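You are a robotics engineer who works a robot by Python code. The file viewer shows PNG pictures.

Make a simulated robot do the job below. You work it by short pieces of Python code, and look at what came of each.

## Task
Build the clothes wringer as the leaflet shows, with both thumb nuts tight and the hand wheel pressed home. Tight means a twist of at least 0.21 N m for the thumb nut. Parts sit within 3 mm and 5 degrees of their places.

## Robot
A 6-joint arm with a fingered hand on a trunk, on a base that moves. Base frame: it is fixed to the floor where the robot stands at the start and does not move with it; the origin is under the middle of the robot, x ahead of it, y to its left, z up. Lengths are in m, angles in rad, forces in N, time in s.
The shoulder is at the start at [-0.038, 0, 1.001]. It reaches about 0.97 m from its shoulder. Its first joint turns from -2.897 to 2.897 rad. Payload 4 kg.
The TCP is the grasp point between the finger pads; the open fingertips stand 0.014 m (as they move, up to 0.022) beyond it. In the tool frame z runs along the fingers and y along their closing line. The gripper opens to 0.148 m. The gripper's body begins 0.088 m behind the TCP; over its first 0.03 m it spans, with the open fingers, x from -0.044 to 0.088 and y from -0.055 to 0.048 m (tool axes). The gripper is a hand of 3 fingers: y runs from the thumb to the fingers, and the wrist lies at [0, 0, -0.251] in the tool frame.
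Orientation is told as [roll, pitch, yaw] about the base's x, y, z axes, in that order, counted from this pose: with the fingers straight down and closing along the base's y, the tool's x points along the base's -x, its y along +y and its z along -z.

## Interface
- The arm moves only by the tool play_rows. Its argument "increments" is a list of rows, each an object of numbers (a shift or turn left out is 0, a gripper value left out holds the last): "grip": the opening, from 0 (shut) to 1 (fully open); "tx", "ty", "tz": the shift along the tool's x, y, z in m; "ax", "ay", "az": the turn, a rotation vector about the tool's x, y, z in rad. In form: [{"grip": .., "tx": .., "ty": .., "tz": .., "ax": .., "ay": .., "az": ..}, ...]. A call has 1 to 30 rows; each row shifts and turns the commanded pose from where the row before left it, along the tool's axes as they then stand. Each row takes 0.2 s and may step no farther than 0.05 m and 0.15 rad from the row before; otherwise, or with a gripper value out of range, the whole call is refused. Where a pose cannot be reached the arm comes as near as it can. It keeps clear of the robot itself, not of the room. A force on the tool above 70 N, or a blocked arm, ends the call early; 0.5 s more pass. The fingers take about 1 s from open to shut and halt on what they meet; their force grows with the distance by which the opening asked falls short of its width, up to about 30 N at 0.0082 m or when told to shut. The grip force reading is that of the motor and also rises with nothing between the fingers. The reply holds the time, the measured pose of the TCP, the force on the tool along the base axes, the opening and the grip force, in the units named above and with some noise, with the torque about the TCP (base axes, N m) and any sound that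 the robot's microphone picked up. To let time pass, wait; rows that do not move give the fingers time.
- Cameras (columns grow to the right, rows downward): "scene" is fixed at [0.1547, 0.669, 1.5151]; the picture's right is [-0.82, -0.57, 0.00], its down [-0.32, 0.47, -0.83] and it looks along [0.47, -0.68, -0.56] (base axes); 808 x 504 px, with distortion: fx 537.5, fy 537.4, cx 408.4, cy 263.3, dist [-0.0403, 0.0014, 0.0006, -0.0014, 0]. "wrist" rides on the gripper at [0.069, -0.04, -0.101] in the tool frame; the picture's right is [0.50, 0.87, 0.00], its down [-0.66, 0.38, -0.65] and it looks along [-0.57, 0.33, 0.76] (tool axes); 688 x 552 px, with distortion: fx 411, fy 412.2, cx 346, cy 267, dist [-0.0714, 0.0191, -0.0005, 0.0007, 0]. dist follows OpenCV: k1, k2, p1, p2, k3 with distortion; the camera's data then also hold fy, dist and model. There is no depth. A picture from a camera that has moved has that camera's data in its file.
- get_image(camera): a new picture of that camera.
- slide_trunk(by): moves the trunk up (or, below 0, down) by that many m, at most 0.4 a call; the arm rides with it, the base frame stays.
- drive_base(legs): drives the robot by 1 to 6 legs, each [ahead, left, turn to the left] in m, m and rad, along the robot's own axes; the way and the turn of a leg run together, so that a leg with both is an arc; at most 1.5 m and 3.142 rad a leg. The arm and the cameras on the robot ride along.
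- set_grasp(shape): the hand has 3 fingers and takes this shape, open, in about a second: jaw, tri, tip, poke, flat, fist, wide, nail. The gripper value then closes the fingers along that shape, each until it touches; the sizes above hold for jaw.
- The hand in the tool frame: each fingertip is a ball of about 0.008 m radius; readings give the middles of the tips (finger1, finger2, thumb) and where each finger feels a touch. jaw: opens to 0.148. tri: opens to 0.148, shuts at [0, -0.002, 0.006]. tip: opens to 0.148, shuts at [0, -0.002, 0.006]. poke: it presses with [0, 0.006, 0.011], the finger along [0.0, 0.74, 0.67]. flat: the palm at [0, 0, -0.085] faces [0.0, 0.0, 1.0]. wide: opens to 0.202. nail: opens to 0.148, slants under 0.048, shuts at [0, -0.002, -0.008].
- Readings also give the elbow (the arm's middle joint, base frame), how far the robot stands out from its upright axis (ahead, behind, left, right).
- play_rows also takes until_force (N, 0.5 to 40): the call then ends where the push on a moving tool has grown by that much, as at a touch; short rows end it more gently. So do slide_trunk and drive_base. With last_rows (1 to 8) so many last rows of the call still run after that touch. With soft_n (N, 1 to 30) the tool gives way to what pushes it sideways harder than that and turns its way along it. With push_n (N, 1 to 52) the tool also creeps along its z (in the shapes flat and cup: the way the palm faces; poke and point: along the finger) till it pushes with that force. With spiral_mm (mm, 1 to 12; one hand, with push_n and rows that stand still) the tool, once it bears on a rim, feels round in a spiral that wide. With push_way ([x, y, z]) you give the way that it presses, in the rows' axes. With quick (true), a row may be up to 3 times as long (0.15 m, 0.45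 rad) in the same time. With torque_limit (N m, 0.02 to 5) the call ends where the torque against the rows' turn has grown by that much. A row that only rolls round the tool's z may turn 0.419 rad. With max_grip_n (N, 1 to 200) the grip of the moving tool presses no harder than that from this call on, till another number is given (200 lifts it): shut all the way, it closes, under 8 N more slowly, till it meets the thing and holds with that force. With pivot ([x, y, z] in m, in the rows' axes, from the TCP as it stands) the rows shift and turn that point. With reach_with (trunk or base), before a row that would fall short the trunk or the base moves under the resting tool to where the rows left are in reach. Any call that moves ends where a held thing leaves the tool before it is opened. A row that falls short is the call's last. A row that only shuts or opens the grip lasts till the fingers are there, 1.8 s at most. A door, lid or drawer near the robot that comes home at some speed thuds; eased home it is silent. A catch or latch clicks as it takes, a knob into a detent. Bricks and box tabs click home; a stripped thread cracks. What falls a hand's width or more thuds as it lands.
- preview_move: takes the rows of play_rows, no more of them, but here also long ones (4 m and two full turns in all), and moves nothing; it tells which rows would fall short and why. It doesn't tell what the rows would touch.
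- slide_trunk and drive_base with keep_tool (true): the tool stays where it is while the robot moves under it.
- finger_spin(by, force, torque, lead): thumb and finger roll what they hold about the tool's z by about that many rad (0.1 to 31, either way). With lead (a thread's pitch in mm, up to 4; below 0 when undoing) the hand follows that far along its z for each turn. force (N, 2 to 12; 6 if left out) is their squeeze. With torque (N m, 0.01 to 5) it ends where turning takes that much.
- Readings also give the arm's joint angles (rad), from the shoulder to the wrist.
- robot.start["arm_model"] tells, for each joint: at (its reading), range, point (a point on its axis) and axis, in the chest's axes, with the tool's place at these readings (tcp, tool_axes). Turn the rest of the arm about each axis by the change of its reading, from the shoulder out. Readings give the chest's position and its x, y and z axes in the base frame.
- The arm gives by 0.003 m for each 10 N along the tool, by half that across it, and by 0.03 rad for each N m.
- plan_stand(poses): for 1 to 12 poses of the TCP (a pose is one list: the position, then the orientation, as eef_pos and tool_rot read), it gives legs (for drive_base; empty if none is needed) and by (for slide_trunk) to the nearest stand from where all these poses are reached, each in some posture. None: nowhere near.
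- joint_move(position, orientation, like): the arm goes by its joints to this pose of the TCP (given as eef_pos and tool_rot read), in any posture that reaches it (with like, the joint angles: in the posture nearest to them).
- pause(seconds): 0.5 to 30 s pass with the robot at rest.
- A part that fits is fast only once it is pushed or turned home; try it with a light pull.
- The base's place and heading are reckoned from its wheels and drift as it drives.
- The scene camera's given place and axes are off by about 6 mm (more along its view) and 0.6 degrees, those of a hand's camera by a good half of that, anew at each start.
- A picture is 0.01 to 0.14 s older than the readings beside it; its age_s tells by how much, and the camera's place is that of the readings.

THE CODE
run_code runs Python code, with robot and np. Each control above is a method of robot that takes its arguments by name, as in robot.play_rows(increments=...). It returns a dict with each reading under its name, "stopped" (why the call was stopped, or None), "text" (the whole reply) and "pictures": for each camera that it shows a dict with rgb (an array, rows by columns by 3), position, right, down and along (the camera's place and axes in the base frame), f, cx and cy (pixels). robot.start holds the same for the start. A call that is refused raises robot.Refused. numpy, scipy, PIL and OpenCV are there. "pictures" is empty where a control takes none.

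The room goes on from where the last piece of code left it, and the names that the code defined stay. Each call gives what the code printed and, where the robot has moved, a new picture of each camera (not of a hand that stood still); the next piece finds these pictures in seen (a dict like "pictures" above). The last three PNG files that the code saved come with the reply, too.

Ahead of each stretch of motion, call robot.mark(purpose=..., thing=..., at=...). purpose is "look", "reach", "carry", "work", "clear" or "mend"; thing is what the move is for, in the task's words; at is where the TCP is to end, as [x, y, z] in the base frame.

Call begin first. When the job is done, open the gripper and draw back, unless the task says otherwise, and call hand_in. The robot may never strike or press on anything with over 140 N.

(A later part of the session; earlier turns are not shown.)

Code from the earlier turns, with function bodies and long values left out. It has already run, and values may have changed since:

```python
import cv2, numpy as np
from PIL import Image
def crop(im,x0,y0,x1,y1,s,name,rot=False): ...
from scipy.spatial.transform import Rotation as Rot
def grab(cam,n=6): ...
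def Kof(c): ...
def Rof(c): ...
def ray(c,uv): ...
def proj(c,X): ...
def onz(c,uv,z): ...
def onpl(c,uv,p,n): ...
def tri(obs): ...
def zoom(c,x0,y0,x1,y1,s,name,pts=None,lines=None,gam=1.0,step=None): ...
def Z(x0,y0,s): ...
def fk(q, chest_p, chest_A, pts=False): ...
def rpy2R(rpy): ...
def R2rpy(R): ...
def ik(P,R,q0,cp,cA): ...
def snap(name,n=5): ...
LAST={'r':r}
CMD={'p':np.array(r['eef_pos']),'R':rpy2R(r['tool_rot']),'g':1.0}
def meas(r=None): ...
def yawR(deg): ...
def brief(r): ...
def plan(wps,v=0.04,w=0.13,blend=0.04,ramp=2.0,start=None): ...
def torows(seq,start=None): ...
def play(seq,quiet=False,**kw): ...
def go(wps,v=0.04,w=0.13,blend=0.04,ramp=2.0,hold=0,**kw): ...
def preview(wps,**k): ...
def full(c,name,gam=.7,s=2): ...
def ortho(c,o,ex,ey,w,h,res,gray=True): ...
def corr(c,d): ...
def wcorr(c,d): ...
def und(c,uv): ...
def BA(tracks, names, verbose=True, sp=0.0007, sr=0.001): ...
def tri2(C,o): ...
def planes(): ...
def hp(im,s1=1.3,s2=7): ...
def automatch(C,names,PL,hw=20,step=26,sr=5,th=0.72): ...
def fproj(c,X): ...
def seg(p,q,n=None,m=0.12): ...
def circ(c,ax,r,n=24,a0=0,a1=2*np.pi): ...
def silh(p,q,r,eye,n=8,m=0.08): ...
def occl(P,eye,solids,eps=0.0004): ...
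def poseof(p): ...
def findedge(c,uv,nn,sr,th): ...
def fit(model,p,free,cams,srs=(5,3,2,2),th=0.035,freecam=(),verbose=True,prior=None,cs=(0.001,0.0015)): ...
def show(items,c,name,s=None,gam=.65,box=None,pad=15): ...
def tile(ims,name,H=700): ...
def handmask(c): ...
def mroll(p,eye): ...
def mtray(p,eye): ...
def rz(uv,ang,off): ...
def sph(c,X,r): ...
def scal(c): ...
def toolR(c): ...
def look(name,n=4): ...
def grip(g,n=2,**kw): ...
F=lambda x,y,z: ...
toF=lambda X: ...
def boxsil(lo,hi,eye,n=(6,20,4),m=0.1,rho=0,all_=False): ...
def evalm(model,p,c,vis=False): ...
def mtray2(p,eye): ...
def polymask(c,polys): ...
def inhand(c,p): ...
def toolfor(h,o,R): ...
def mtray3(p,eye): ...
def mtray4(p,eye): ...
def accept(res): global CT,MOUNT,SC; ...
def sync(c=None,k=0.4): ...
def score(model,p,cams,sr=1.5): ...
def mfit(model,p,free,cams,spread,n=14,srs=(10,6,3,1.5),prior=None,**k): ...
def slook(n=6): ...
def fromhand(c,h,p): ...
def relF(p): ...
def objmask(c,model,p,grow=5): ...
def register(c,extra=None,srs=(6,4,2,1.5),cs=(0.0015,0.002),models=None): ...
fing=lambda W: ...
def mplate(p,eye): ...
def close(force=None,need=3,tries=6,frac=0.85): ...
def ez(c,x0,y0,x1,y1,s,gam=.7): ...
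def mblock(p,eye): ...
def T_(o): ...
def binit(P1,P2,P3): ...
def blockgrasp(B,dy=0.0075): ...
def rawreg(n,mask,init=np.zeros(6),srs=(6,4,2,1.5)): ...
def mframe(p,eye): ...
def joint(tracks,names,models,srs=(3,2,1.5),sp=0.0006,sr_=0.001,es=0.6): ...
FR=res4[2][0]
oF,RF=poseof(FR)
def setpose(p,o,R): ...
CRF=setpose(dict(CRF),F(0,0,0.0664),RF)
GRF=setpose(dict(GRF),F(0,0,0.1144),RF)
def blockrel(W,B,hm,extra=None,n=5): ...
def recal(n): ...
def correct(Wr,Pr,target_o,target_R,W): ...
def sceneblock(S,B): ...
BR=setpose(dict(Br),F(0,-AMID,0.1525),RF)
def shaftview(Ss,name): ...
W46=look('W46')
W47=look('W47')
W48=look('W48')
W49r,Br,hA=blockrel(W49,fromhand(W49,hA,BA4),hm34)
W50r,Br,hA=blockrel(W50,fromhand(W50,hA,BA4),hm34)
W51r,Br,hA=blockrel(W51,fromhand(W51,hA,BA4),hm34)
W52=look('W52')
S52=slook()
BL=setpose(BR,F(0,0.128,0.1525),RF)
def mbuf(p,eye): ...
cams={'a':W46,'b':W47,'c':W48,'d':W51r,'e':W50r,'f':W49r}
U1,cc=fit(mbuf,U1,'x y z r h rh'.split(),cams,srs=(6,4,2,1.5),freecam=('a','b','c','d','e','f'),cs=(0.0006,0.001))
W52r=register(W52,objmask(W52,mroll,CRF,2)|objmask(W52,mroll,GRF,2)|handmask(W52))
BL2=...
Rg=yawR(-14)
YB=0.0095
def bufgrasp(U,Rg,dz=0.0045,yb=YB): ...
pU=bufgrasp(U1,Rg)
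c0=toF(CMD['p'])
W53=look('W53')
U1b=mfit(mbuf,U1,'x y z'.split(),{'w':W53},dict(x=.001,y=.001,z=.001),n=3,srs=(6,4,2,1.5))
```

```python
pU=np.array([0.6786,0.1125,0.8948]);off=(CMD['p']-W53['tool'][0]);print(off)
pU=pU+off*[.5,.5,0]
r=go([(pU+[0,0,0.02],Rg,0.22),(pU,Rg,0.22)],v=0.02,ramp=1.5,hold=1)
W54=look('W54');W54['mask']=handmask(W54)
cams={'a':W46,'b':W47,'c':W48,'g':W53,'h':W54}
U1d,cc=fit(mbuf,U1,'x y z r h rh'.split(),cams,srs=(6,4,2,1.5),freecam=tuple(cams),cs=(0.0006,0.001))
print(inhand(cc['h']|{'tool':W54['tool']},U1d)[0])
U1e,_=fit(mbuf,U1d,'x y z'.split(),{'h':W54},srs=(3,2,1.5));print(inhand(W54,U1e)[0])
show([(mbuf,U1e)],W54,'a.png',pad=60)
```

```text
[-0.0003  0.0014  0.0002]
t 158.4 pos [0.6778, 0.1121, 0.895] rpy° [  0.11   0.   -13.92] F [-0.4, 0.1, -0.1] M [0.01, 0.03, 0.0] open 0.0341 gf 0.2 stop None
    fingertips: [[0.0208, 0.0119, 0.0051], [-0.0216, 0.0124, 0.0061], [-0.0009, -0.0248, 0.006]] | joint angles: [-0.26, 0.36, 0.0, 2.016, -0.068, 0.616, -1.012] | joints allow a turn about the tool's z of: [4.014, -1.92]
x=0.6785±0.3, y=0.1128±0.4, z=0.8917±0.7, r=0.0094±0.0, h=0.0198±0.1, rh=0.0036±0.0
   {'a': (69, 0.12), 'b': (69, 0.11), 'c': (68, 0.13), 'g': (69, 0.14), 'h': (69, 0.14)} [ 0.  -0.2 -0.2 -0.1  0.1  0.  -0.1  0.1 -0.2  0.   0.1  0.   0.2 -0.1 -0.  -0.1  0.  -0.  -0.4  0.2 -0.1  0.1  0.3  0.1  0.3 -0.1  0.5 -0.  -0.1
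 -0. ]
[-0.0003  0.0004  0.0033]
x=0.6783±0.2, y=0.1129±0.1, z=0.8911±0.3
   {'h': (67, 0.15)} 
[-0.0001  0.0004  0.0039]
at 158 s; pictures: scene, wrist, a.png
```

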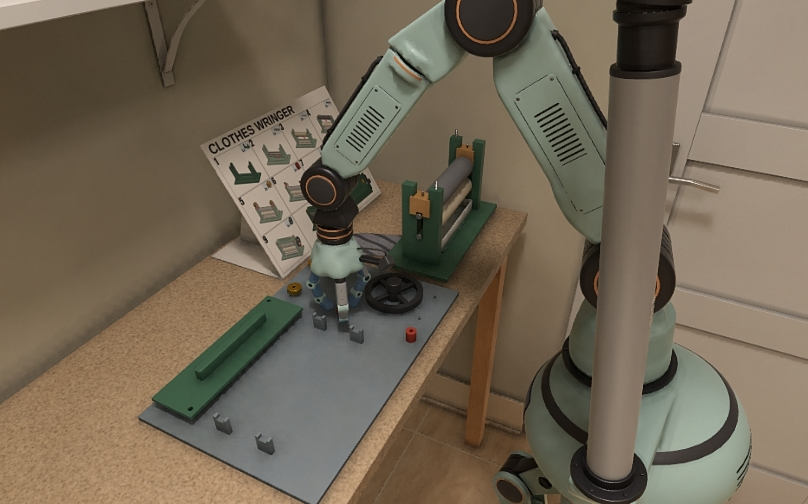

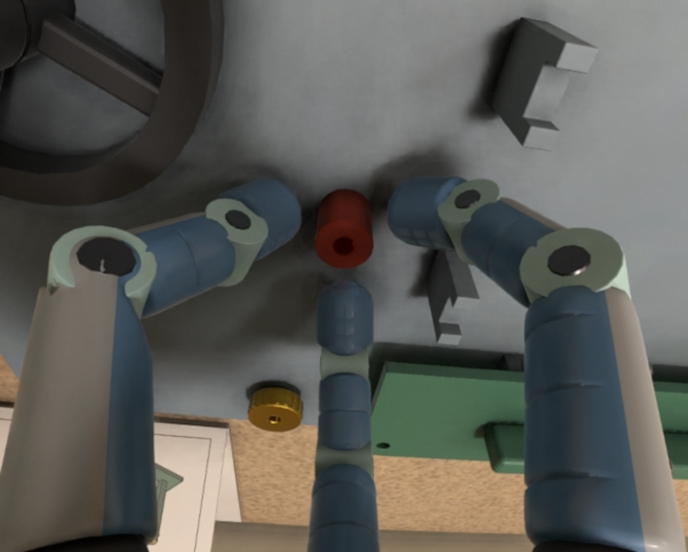

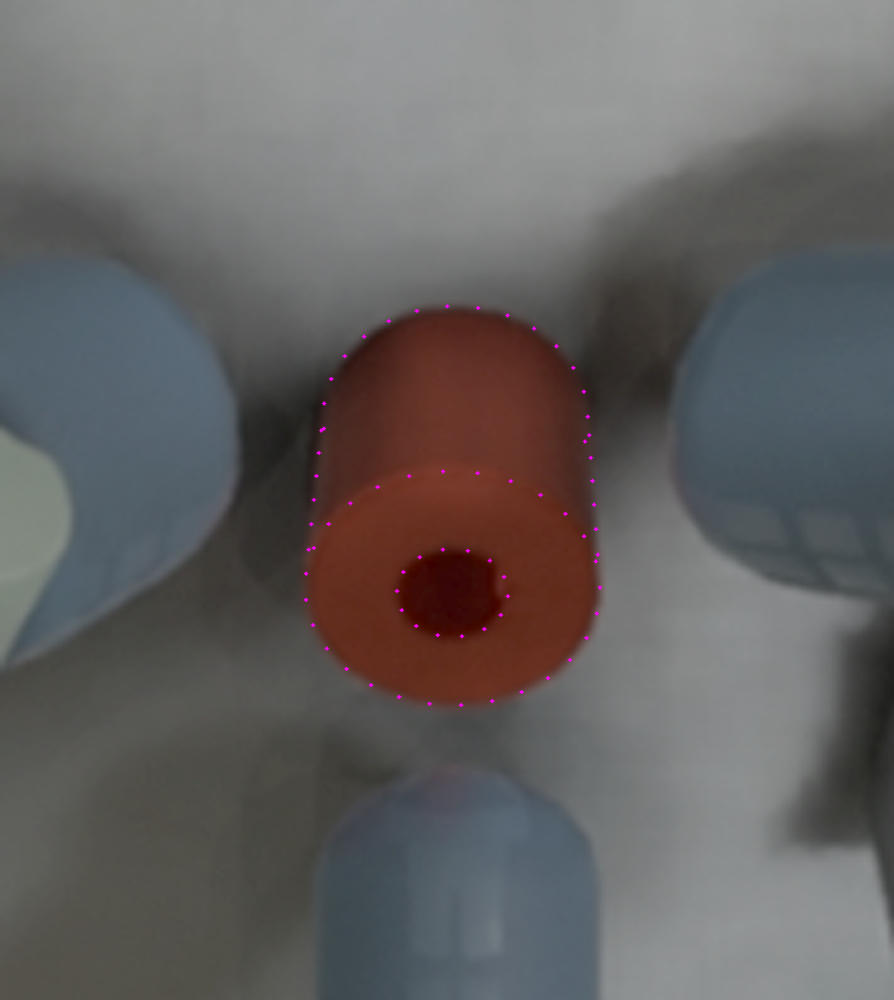

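```python
r=close(4)
W55=look('W55')
hmU=polymask(W55,[[(0,215),(200,170),(322,175),(316,215),(314,245),(250,290),(160,320),(160,552),(0,552)],[(368,175),(500,170),(640,230),(688,552),(520,552),(520,300),(375,255),(374,215)],[(312,266),(378,266),(385,552),(305,552)]])
W55['mask']=hmU
U1f,_=fit(mbuf,U1e,'x y z rx ry'.split(),{'h':W55},srs=(4,3,2,1.5));print(inhand(W55,U1f))
show([(mbuf,U1f)],W55,'a.png',pad=60)
```

```text
t 160.0 pos [0.6778, 0.1121, 0.895] rpy° [  0.11   0.   -13.92] F [0.0, -0.5, 0.9] M [0.0, 0.03, 0.0] open 0.0165 gf 4.7 stop None
    mean force: [0.13, -0.17, 0.18] | fingertips: [[0.0139, 0.0075, 0.005], [-0.0131, 0.0065, 0.005], [-0.0005, -0.0151, 0.0062]] | touch: [[0.0085, 0.0047, 0.0066], [-0.0081, 0.0037, 0.0061], [-0.0006, -0.0086, 0.0069]] | joint angles: [-0.26, 0.36, 0.0, 2.016, -0.068, 0.616, -1.012] | joints allow a turn about the tool's z of: [4.014, -1.92]
x=0.6786±0.4, y=0.1125±0.1, z=0.8910±0.5, rx=1.64°±0.51, ry=-0.93°±0.48
   {'h': (41, 0.23)} 
(array([-0.0005,  0.0001,  0.004 ]), array([[-0.9706,  0.2406,  0.0079],
       [ 0.2402,  0.9702, -0.0316],
       [-0.0152, -0.0288, -0.9995]]))
at 160 s; pictures: scene, wrist, a.png
```

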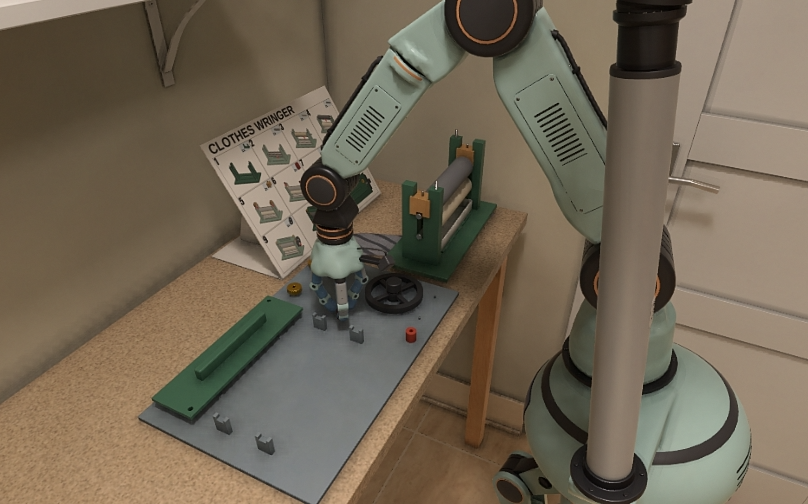

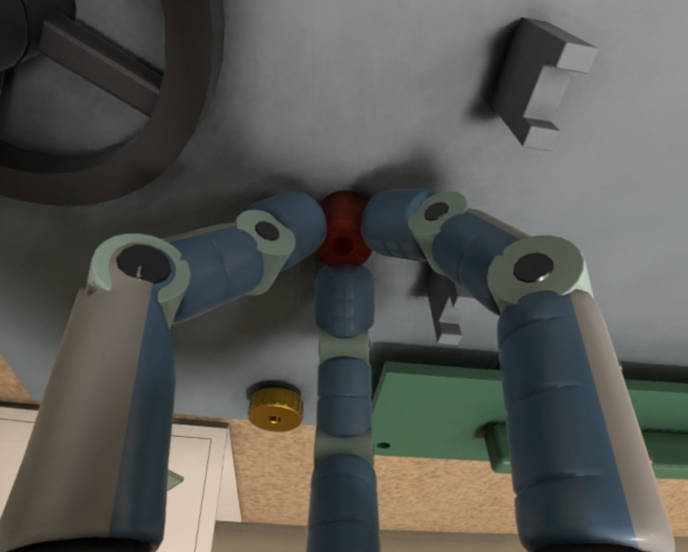

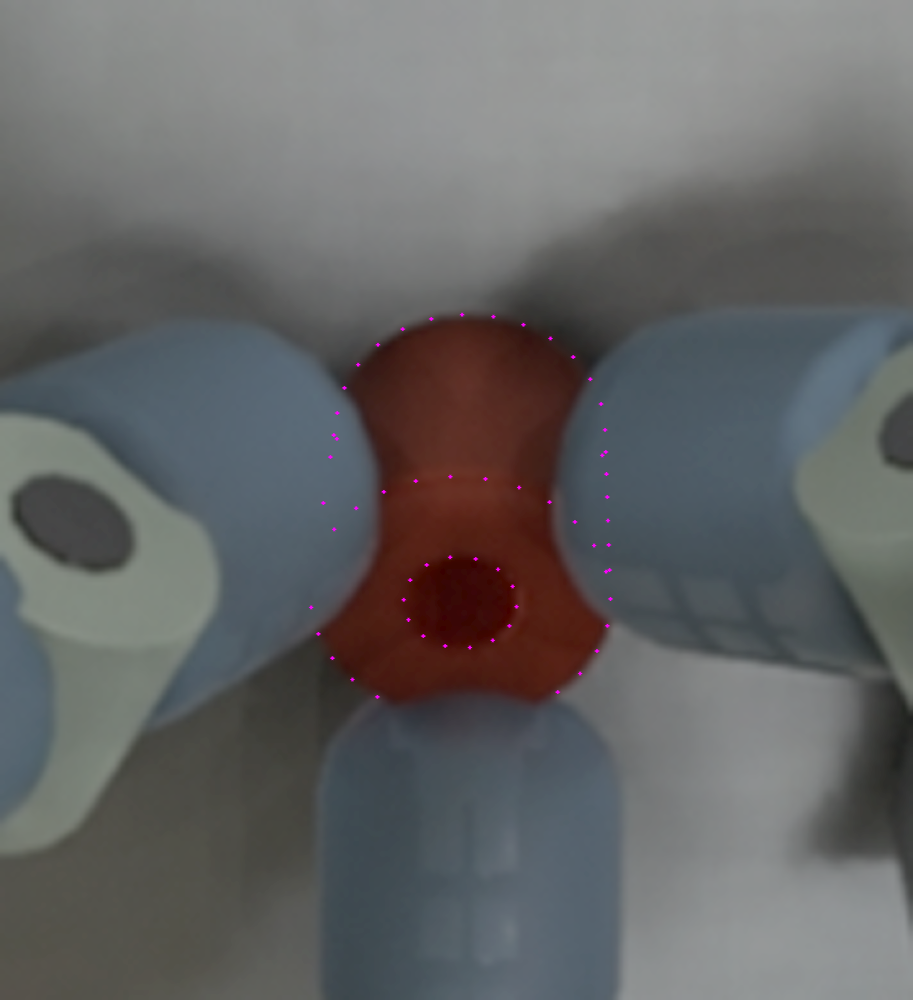

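```python
hU=(np.array([-0.0003,0.0002,0.0038]),np.diag([-1.,1,-1]))
RU=RF@yawR(-30);PINL=toF(poseof(BL2)[0]);PINL[0]=-0.0006
robot.mark(purpose='carry',thing='first red buffer',at=(F(PINL[0],PINL[1],0.182)-RU@hU[0]).round(4).tolist())
tp=F(PINL[0],PINL[1],0.203)-RU@hU[0]
r=go([(CMD['p']+[0,0,0.03],None)],v=0.015,ramp=1)
W56=look('W56');W56['mask']=hmU
U1g,_=fit(mbuf,fromhand(W56,inhand(W55,U1f),U1f),'x y z rx ry'.split(),{'h':W56},srs=(4,3,2,1.5));print(inhand(W56,U1g))
show([(mbuf,U1g)],W56,'a.png',pad=60)
```

```text
t 161.2 pos [0.6777, 0.1112, 0.9247] rpy° [  0.11   0.   -13.92] F [0.1, -0.1, 0.3] M [0.02, -0.01, 0.04] open 0.016 gf 3.5 stop None
    fingertips: [[0.0139, 0.0075, 0.005], [-0.0131, 0.0065, 0.005], [-0.0005, -0.0151, 0.0062]] | touch: [[0.008, 0.0057, 0.0071], [-0.0081, 0.0041, 0.0061], [-0.001, -0.0087, 0.007]] | joint angles: [-0.264, 0.3, 0.0, 2.004, -0.063, 0.688, -1.018] | joints allow a turn about the tool's z of: [4.014, -1.92]
x=0.6791±0.3, y=0.1124±0.1, z=0.9205±0.5, rx=3.20°±0.48, ry=-2.25°±0.40
   {'h': (41, 0.16)} 
(array([-0.0007,  0.0005,  0.0045]), array([[-0.97  ,  0.2419,  0.0232],
       [ 0.2401,  0.9687, -0.0637],
       [-0.0379, -0.0562, -0.9977]]))
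at 161 s; pictures: scene, wrist, a.png
```

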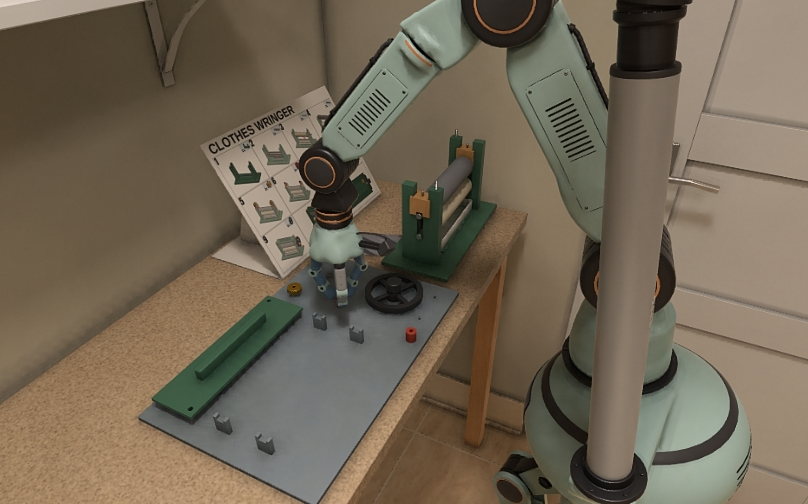

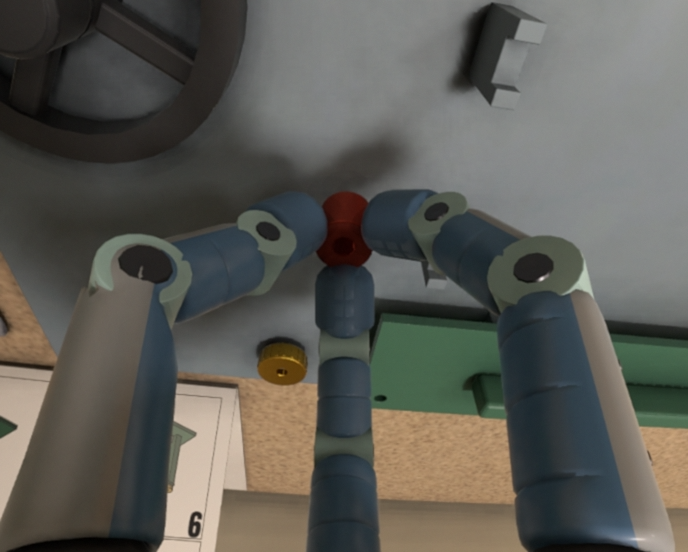

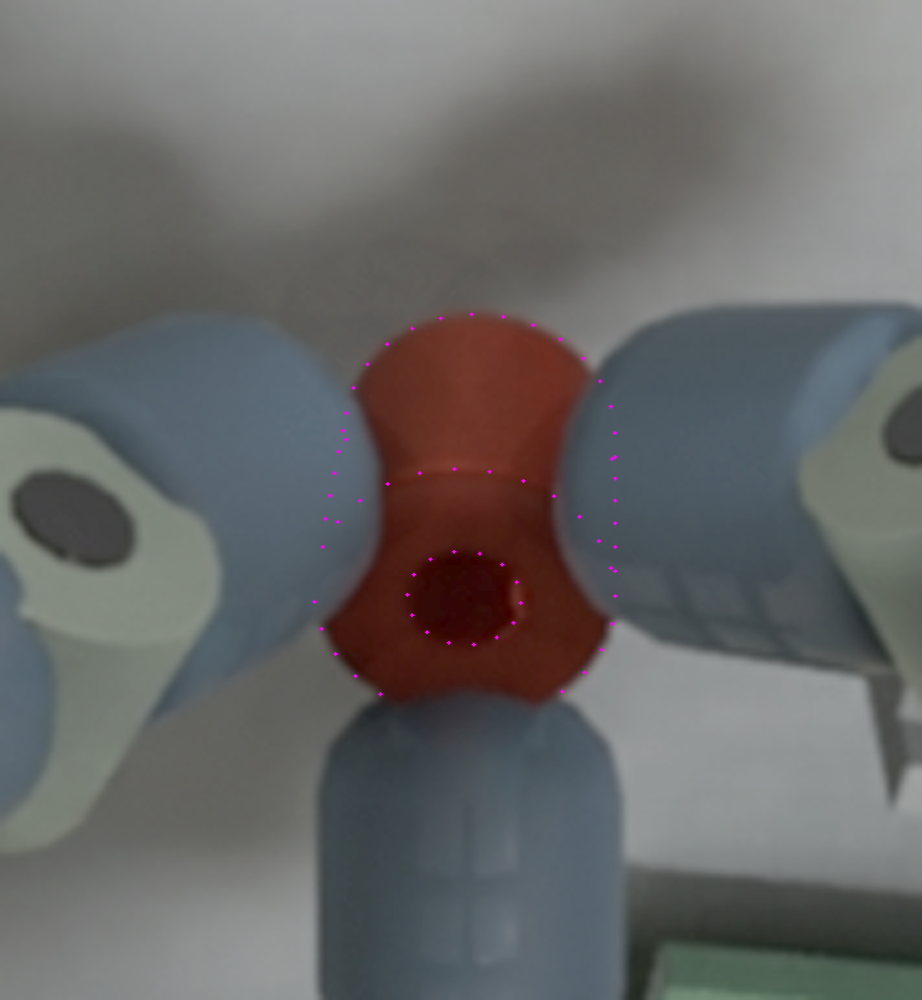

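```python
r=robot.pause(seconds=1.5);LAST['r']=r;brief(r)
W57=look('W57');W57['mask']=hmU
U1h,_=fit(mbuf,U1g,'x y z rx ry'.split(),{'h':W57},srs=(3,2,1.5));print(inhand(W57,U1h))
for U,W in((U1f,W55),(U1g,W56),(U1h,W57)):
    o,R=poseof(U);print(fproj(W,np.array([o,o-R[:,2]*U['h']])).round(2).ravel())
tile([ez(W,305,180,385,280,8) for W in(W55,W56,W57)],'a.png',700)
```

```text
t 162.7 pos [0.6777, 0.1112, 0.9244] rpy° [  0.11   0.   -13.92] F [-0.8, 0.3, -0.2] M [0.0, -0.04, 0.02] open 0.0162 gf 4.5 stop None
    mean force: [0.13, 0.04, -0.13] | fingertips: [[0.0139, 0.0075, 0.005], [-0.0131, 0.0065, 0.005], [-0.0005, -0.0151, 0.0062]] | touch: [[0.0075, 0.0052, 0.0068], [-0.0083, 0.0031, 0.006], [-0.0013, -0.009, 0.0067]] | joint angles: [-0.264, 0.3, 0.0, 2.004, -0.063, 0.688, -1.018]
x=0.6792±0.4, y=0.1124±0.1, z=0.9200±0.5, rx=3.19°±0.44, ry=-2.26°±0.42
   {'h': (41, 0.14)} 
(array([-0.0008,  0.0006,  0.0047]), array([[-0.9699,  0.2421,  0.0241],
       [ 0.2402,  0.9686, -0.0642],
       [-0.0389, -0.0564, -0.9976]]))
[342.24 246.12 344.24 213.18]
[343.07 246.09 346.08 214.69]
[343.01 246.   346.02 214.71]
at 163 s; pictures: scene, wrist, a.png
```

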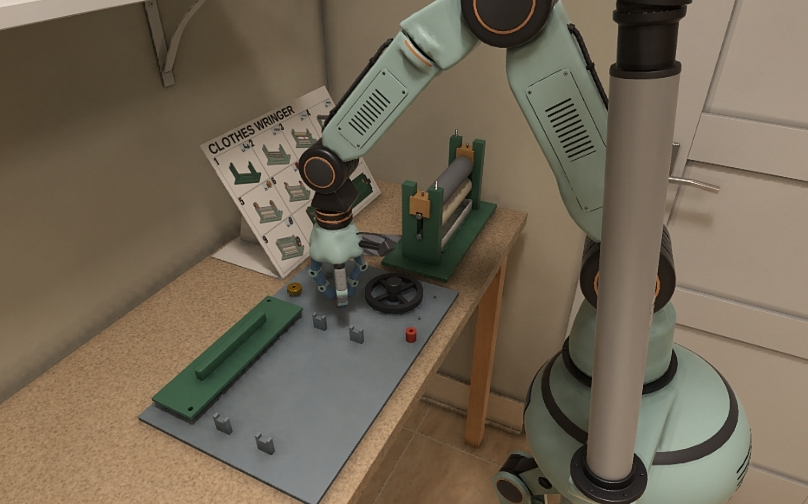

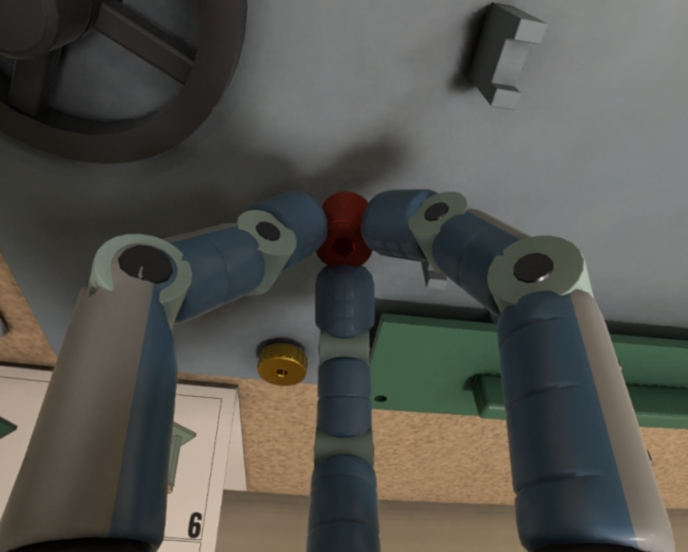

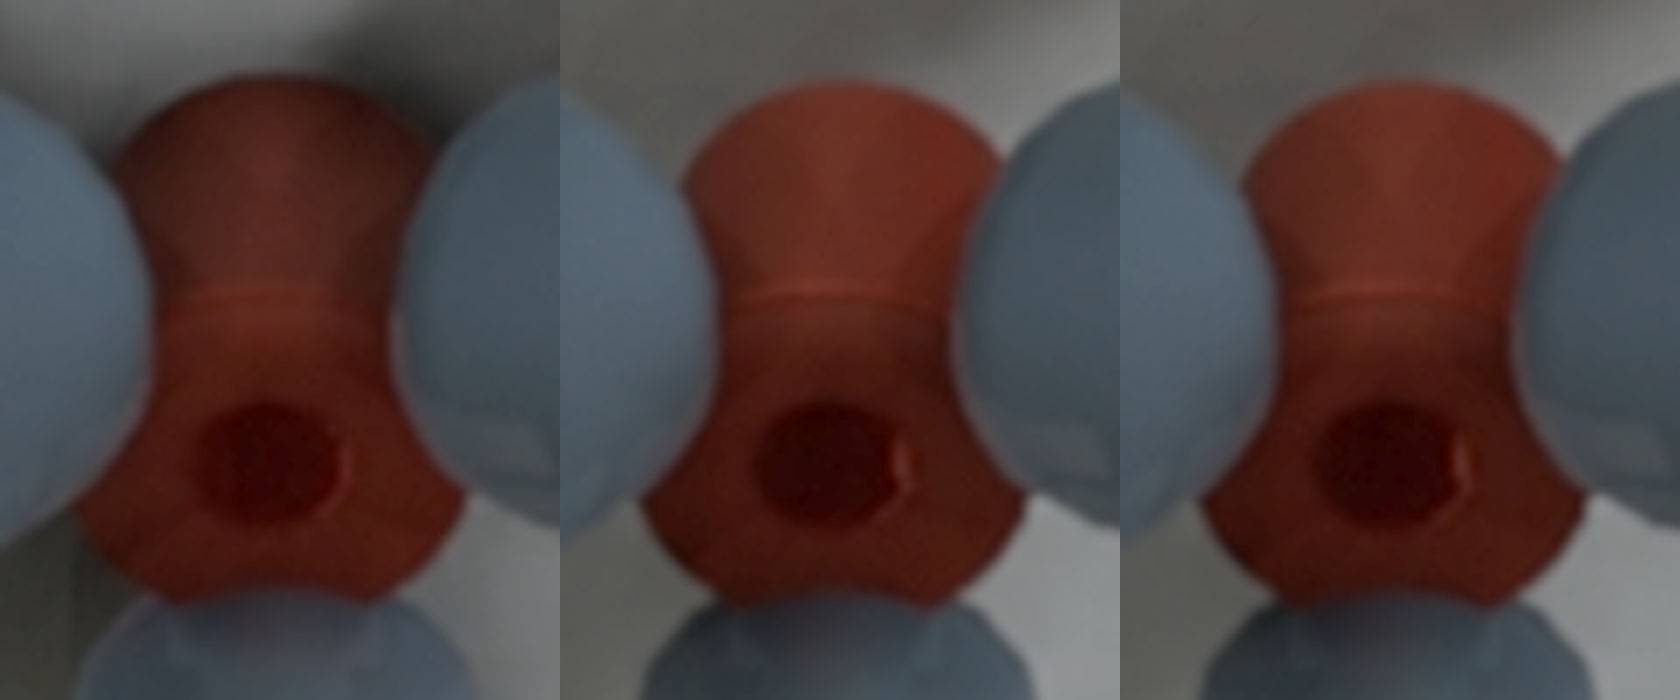

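```python
def axinhand(W,U):
    h=inhand(W,U);a=-h[1][:,2];return h[0],a   # top centre, axis pointing down (tool frame)
def align(R,a,target):
    v=R@a;k=np.cross(v,target);s=np.linalg.norm(k)
    return Rot.from_rotvec(k/max(s,1e-9)*np.arctan2(s,v@target)).as_matrix()@R
tU,aU=axinhand(W57,U1h);bU=tU+aU*U1h['h'];print(tU,aU,bU)
aUs=np.array([0,0,1.])*0.25+0.75*aU;aUs/=np.linalg.norm(aUs)
RU=align(RF@yawR(-30),aUs,-RF[:,2]);print(np.degrees(R2rpy(RU)))
tp=F(PINL[0],PINL[1],0.183)-RU@bU
r=go([(CMD['p']*[1,1,0]+[-0.005,-0.03,1.0],None),(F(0,0.2,0.215),RU),(tp,RU)],v=0.03,w=0.1,blend=0.06,hold=1)
W58=look('W58');W58['mask']=hmU
def bufrel(W,U,h,BLK):
    W['mask']=hmU
    U,_=fit(mbuf,fromhand(W,h,U),'x y z rx ry'.split(),{'h':W},srs=(3,2,1.5));h=inhand(W,U)
    fm=objmask(W,mbuf,U,3)|(objmask(W,mroll,CRF,2)|objmask(W,mroll,GRF,2)|objmask(W,mblock,BLK,2))&~objmask(W,lambda p,e:(None,[s for s in mframe(p,e)[1] if s[0]=='c' or s[2][2]>0.15]),FR,4)
    Wr=register(W,fm,srs=(5,3,2,1.5));Ur=fromhand(Wr,h,U);o,R=poseof(Ur)
    print('top',(toF(o)*1e3).round(1),'bottom',(toF(o-R[:,2]*U['h'])*1e3).round(1),'axis',(RF.T@R[:,2]).round(3),'in hand',h[0]);return Wr,Ur,h
hU=inhand(W57,U1h)
W58r,Ur,hU=bufrel(W58,U1h,hU,BL2);S58=slook(10)
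tile([show([(mbuf,Ur),(mblock,BL2),(mframe,FR)],W58r,None,box=(270,40,420,300)),show([(mbuf,Ur),(mblock,BL2),(mframe,FR)],S58,None,box=(395,150,450,225))],'a.png',1000)
```

```text
[-0.0008  0.0006  0.0047] [-0.0241  0.0642  0.9976] [-0.0013  0.0018  0.0244]
[ -3.1781   0.4881 -20.5207]
t 165.8 pos [0.6569, -0.1209, 1.086] rpy° [ -3.27   0.34 -20.4 ] F [0.3, -0.4, -0.4] M [-0.02, 0.01, 0.02] open 0.0164 gf 4.4 stop None
    fingertips: [[0.012, 0.0073, 0.0054], [-0.0131, 0.0065, 0.005], [0.0001, -0.0152, 0.0047]] | touch: [[0.0081, 0.0042, 0.0062], [-0.0081, 0.004, 0.0058], [-0.001, -0.009, 0.007]] | joint angles: [0.281, 0.031, 0.0, 1.861, -0.01, 1.112, -1.489] | joints allow a turn about the tool's z of: [4.363, -1.396]
x=0.6575±0.3, y=-0.1204±0.1, z=1.0816±0.5, rx=-0.10°±0.44, ry=-0.71°±0.46
   {'h': (41, 0.14)} 

   {'c': (93, 0.21)} [-0.6 -0.8  0.4  1.   0.6 -0.7]
tool shift (frame mm) [-0.7 -0.6  0.4]
top [ -0.8 126.4 204. ] bottom [ -0.7 126.5 184.2] axis [-0.006 -0.007  1.   ] in hand [-0.0011  0.0008  0.0048]
at 166 s; pictures: scene, wrist, a.png
```

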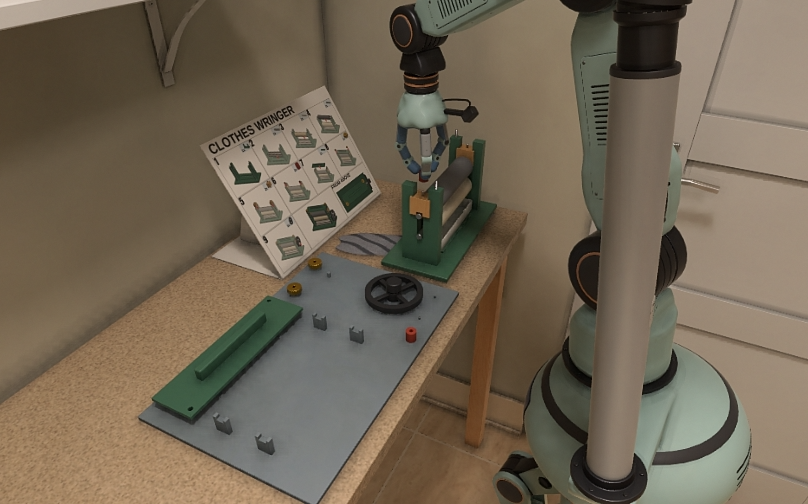

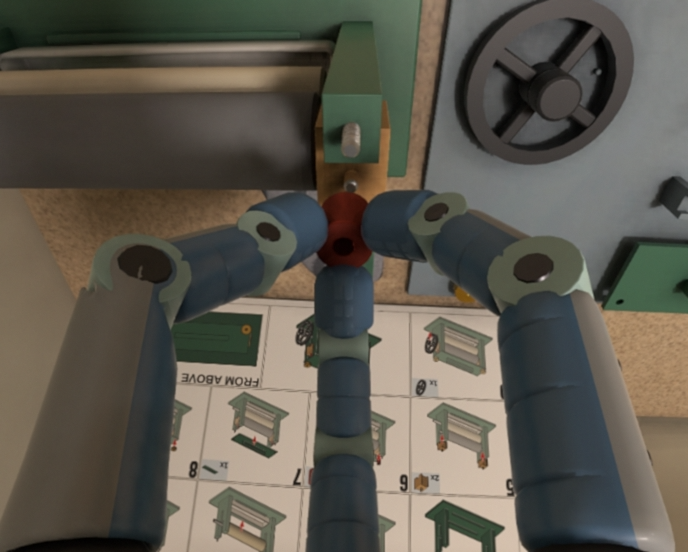

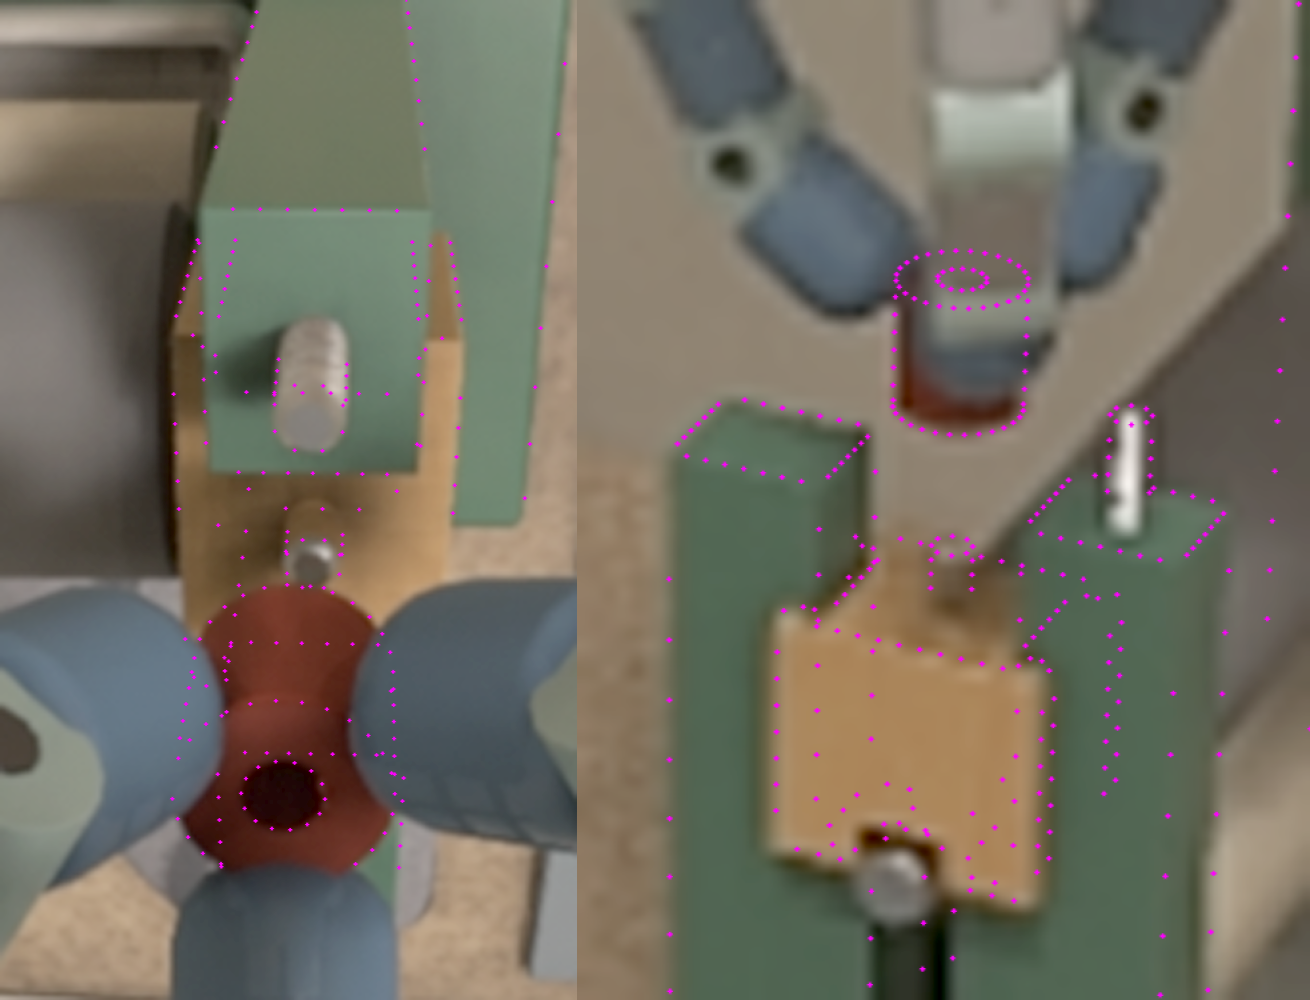

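```python
def pinpos(Wr,BLK,U):
    def mpin(p,eye): return [circ((0,0,-.001),(0,0,1),.003,16)],[]
    c=dict(Wr,mask=Wr['mask']|objmask(Wr,mbuf,U,2)|objmask(Wr,mframe,FR,1)&False)
    post=objmask(Wr,lambda p,e:(None,[('b',(-.04,k*.128-.01,.11),(-.0159,k*.128+.01,.173)) for k in(1,-1)]),FR,3)
    B,_=fit(mblock,BLK,'x y'.split(),{'w':dict(c,mask=c['mask']|post)},srs=(3,2,1.5));return toF(poseof(B)[0])
pl=pinpos(W58r,BL2,Ur);print(pl*1e3)
o,R=poseof(Ur);bot=toF(o-R[:,2]*Ur['h'])
PINL=np.array([-0.0005,0.1278,0.162])
d=np.array([PINL[0],PINL[1],0.1655])-bot;print(d)
r=go([(CMD['p']+RF@(d*[1,1,.5]),None),(CMD['p']+RF@d,None)],v=0.008,ramp=1,hold=1)
W59=look('W59');W59r,Ur,hU=bufrel(W59,U1h,hU,BL2);S59=slook(10)
print([ (toF(W59r['tool'][0]+W59r['tool'][1]@t)*1e3).round(1) for t in np.array(LAST['r']['fingertips'])])
tile([show([(mbuf,Ur),(mblock,BL2),(mframe,FR)],W59r,None,box=(270,40,420,300)),show([(mbuf,Ur),(mblock,BL2)],S59,None,box=(395,150,450,225))],'a.png',1000)
```

```text
x=0.6570±0.2, y=-0.1201±0.1
   {'w': (33, 0.2)} 
[ -0.7515 127.891  152.8591]
[ 0.0002  0.0013 -0.0187]
t 166.9 pos [0.6562, -0.1196, 1.0673] rpy° [ -3.27   0.34 -20.4 ] F [-1.3, 0.3, 0.4] M [0.03, -0.01, 0.01] open 0.0164 gf 3.7 stop None
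    fingertips: [[0.012, 0.0073, 0.0054], [-0.0131, 0.0065, 0.005], [0.0001, -0.0152, 0.0047]] | touch: [[0.0078, 0.0055, 0.0067], [-0.0079, 0.0042, 0.0059], [-0.0009, -0.0086, 0.0075]] | joint angles: [0.276, 0.051, 0.0, 1.892, -0.014, 1.061, -1.48] | joints allow a turn about the tool's z of: [4.363, -1.396]
x=0.6565±0.4, y=-0.1191±0.1, z=1.0641±0.6, rx=0.12°±0.50, ry=-2.14°±0.40
   {'h': (38, 0.13)} 

   {'c': (82, 0.22)} [ 0.  -1.   1.1  1.   0.9 -0.7]
tool shift (frame mm) [-0.2 -0.9  1. ]
top [ -1.2 127.7 187.1] bottom [ -0.5 127.8 167.3] axis [-0.031 -0.004  1.   ] in hand [-0.      0.0003  0.0035]
[array([ -8.1, 139.8, 185.1]), array([ 13.2, 126.6, 185.1]), array([ -9. , 114.3, 186.6])]
at 167 s; pictures: scene, wrist, a.png
```

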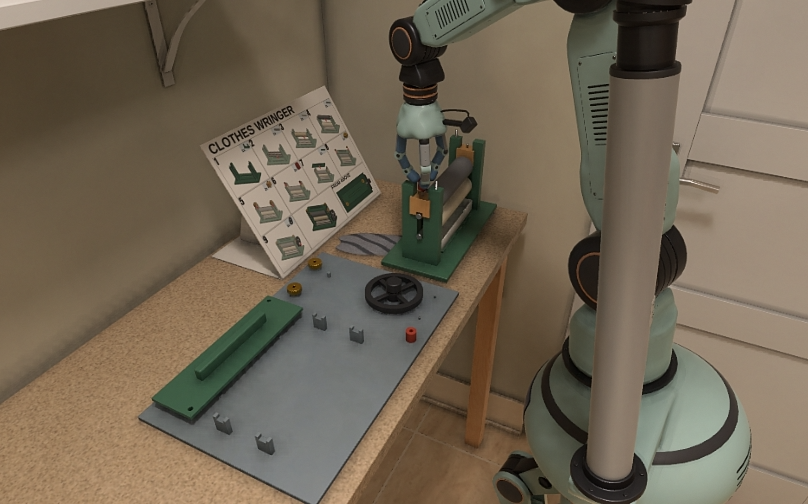

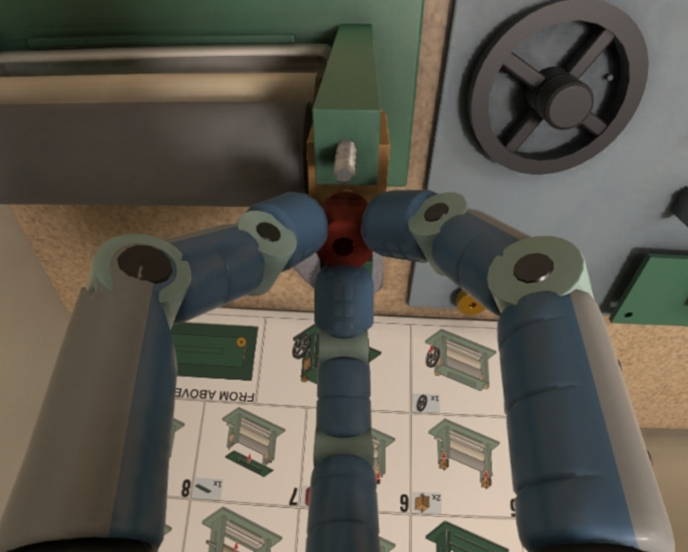

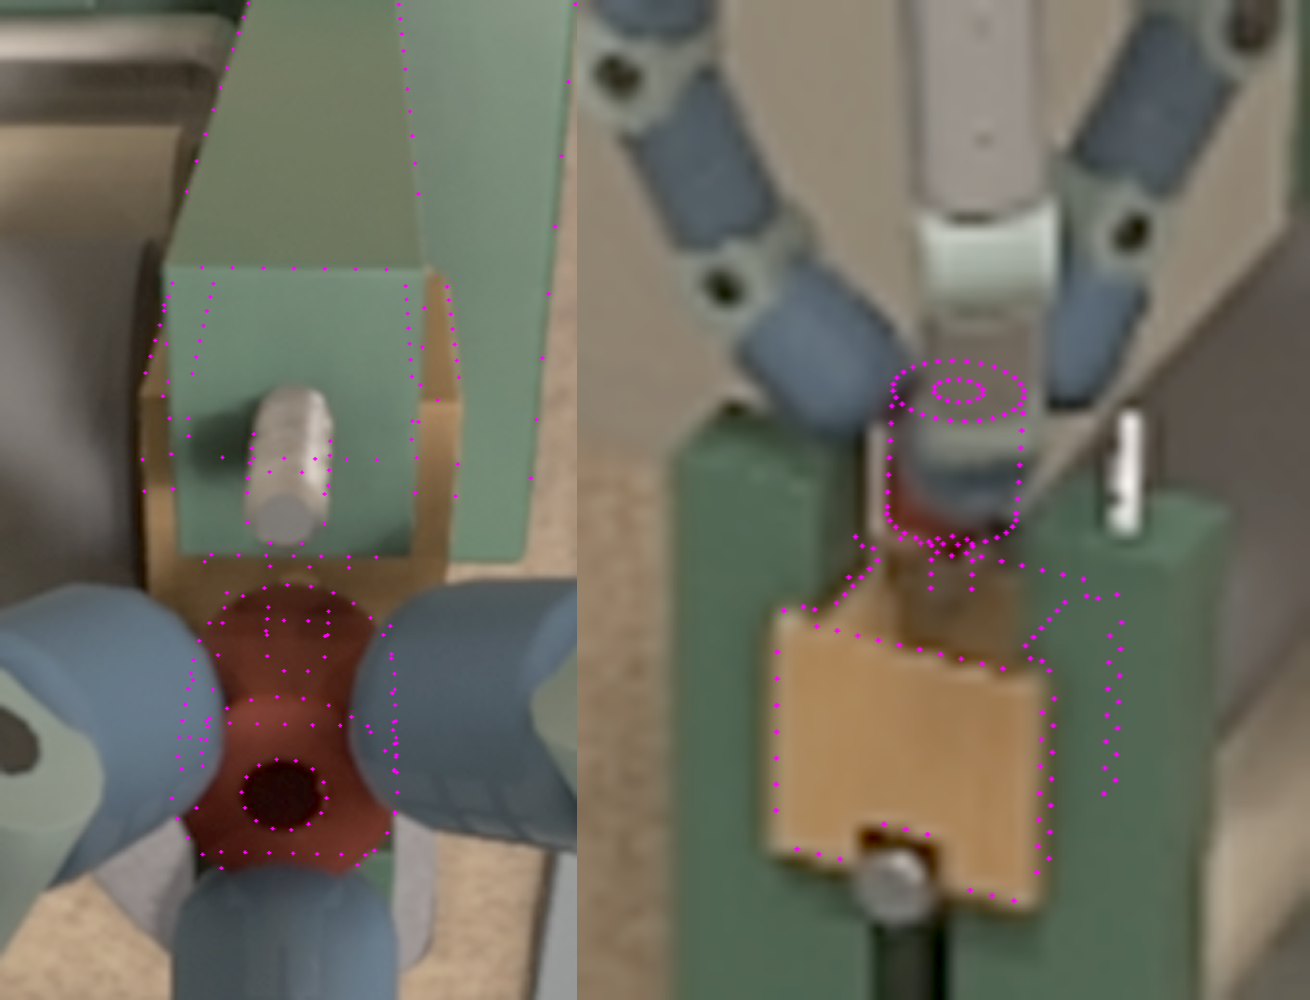

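```python
r=go([(CMD['p']-RF[:,2]*0.007,None)],v=0.0015,ramp=0,until_force=2.0)
W60=look('W60');W60r,Ur,hU2=bufrel(W60,U1h,hU,BL2);S60=slook(10)
print([ (toF(W60r['tool'][0]+W60r['tool'][1]@t)*1e3).round(1) for t in np.array(LAST['r']['fingertips'])])
tile([show([(mbuf,Ur),(mblock,BL2),(mframe,FR)],W60r,None,box=(270,40,420,300)),show([(mbuf,Ur),(mblock,BL2)],S60,None,box=(395,150,450,225))],'a.png',1000)
```

```text
t 168.8 pos [0.6564, -0.1186, 1.0604] rpy° [ -3.27   0.34 -20.4 ] F [-1.5, 0.3, 0.6] M [0.0, -0.02, -0.02] open 0.0169 gf 3.9 stop stopped in row 5: the force on the tool changed by as much as was asked; the commanded pose now lies on the row's line, as far along as the tool got
    fingertips: [[0.0133, 0.0075, 0.004], [-0.013, 0.0072, 0.0063], [0.0001, -0.0152, 0.0047]] | touch: [[0.0079, 0.0047, 0.0068], [-0.0099, 0.0045, 0.0079], [-0.0018, -0.0086, 0.007]] | joint angles: [0.276, 0.056, 0.0, 1.906, -0.014, 1.042, -1.48] | joints allow a turn about the tool's z of: [4.363, -1.396] | stopped in row 5: the force on the tool changed by as much as was asked; the commanded pose now lies on the row's line, as far along as the tool got
x=0.6570±0.4, y=-0.1182±0.1, z=1.0561±0.6, rx=1.44°±0.66, ry=-2.04°±0.45
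   {'h': (38, 0.2)} 

   {'c': (60, 0.26)} [-0.  -0.5  0.2 -2.2  0.6 -0.8]
tool shift (frame mm) [-0.2 -0.7  0.1]
top [ -0.5 128.7 178.3] bottom [  0.2 129.2 158.5] axis [-0.036 -0.023  0.999] in hand [-0.0007  0.0007  0.0042]
[array([ -9.3, 141.6, 178.4]), array([ 13.3, 128.1, 175.6]), array([ -9.1, 115.3, 178.6])]
at 169 s; pictures: scene, wrist, a.png
```

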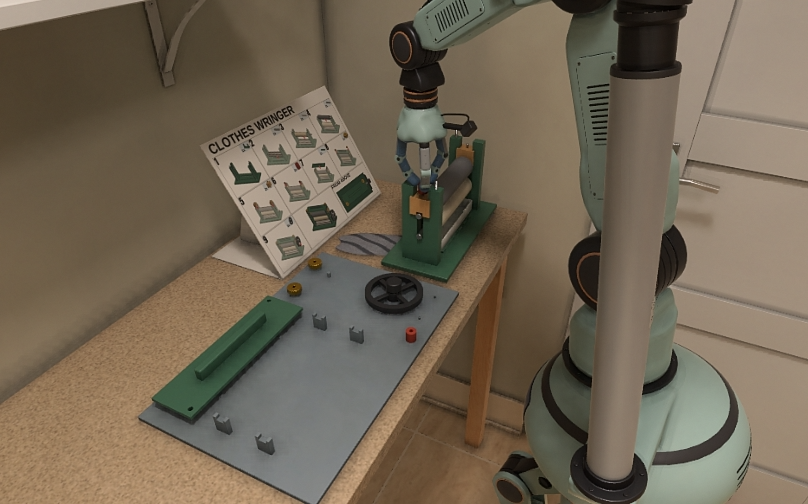

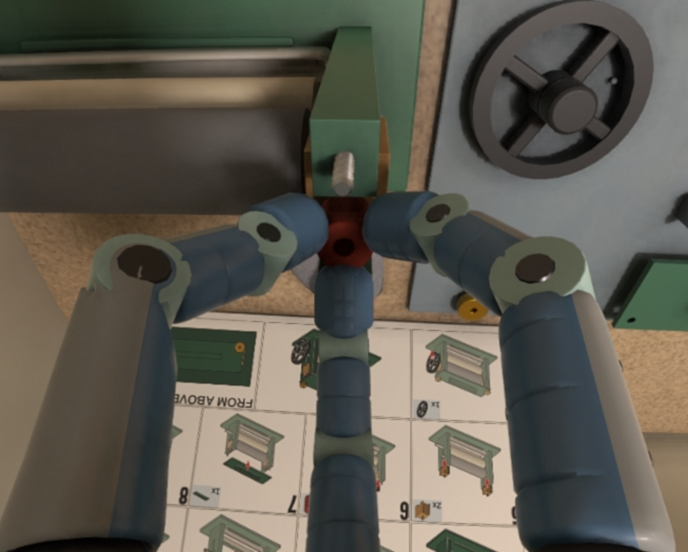

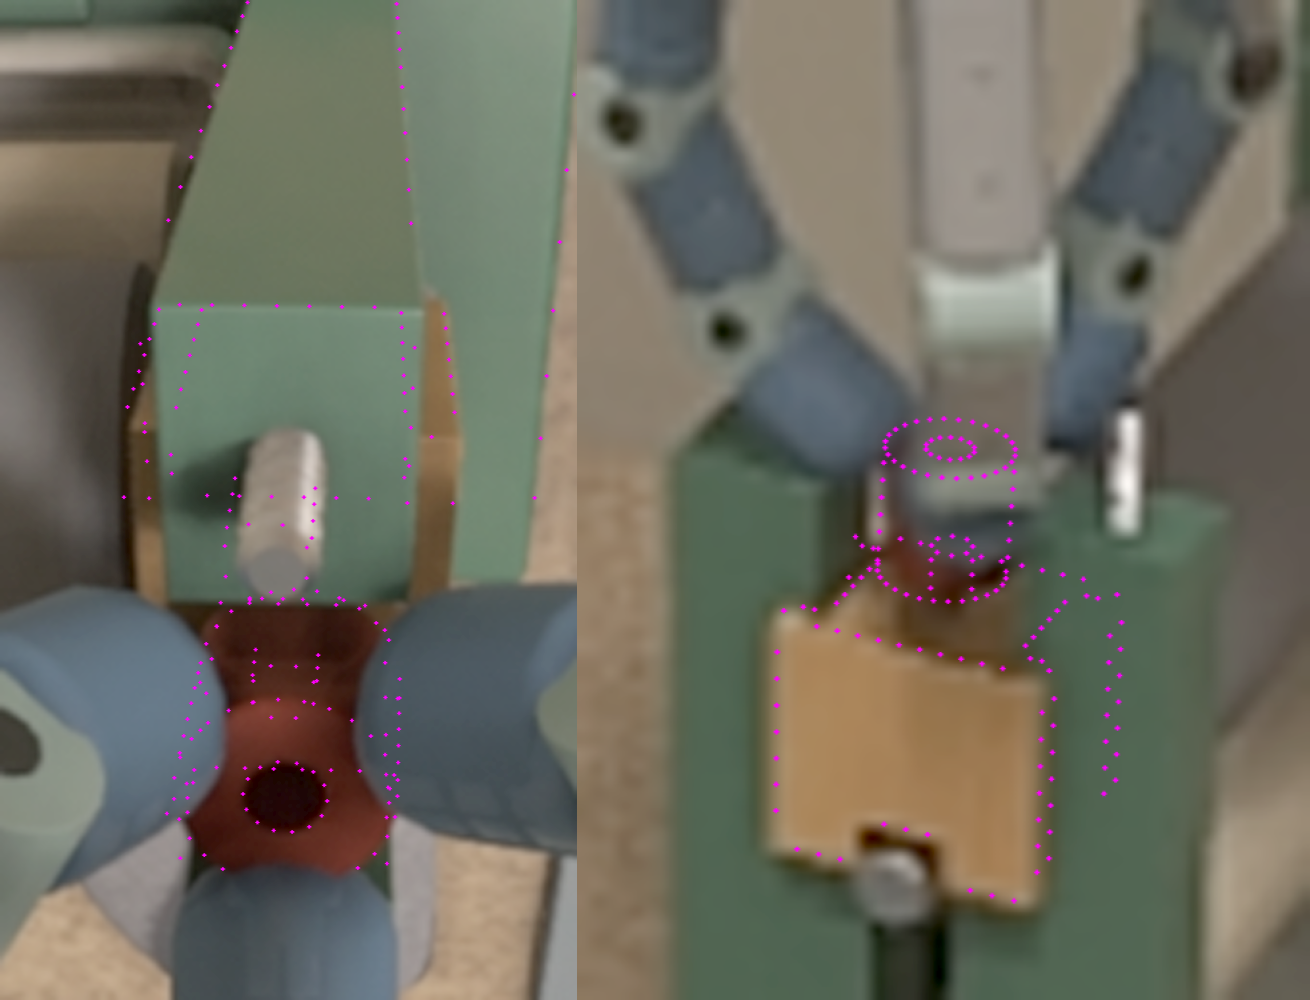

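```python
robot.mark(purpose='clear',thing='first red buffer',at=(CMD['p']+[0,0,0.008]).round(4).tolist())
p0=CMD['p'].copy();R0=CMD['R'].copy()
r=play([(p0+[0,0,0.0005],R0,0.17),(p0+[0,0,0.002],R0,0.2),(p0+[0,0,0.005],R0,0.22),(p0+[0,0,0.008],R0,0.22)])
W61=look('W61');S61=slook(10)
UL=setpose(U1h,F(PINL[0],PINL[1],0.1727),RF)
W61['mask']=handmask(W61)
W61r=register(W61,objmask(W61,mroll,CRF,2)|objmask(W61,mroll,GRF,2)|objmask(W61,mbuf,UL,3))
tile([show([(mbuf,UL),(mframe,FR)],W61r,None,box=(270,40,420,300)),show([(mbuf,UL),(mblock,BL2)],S61,None,box=(395,150,450,225))],'a.png',1000)
```

```text
t 170.7 pos [0.6552, -0.1197, 1.0691] rpy° [ -3.15   0.23 -20.34] F [1.4, -0.1, -0.1] M [0.0, 0.0, 0.0] open 0.033 gf 0.1 stop None
    fingertips: [[0.0212, 0.0124, 0.006], [-0.0218, 0.0118, 0.006], [0.0, -0.0239, 0.0066]] | joint angles: [0.278, 0.047, 0.0, 1.892, -0.012, 1.063, -1.482] | joints allow a turn about the tool's z of: [4.363, -1.396]

   {'c': (70, 0.19)} [-0.3 -1.1  1.8  3.4 -1.4 -2.4]
tool shift (frame mm) [-0.3 -0.9  1.9]
at 171 s; pictures: scene, wrist, a.png
```

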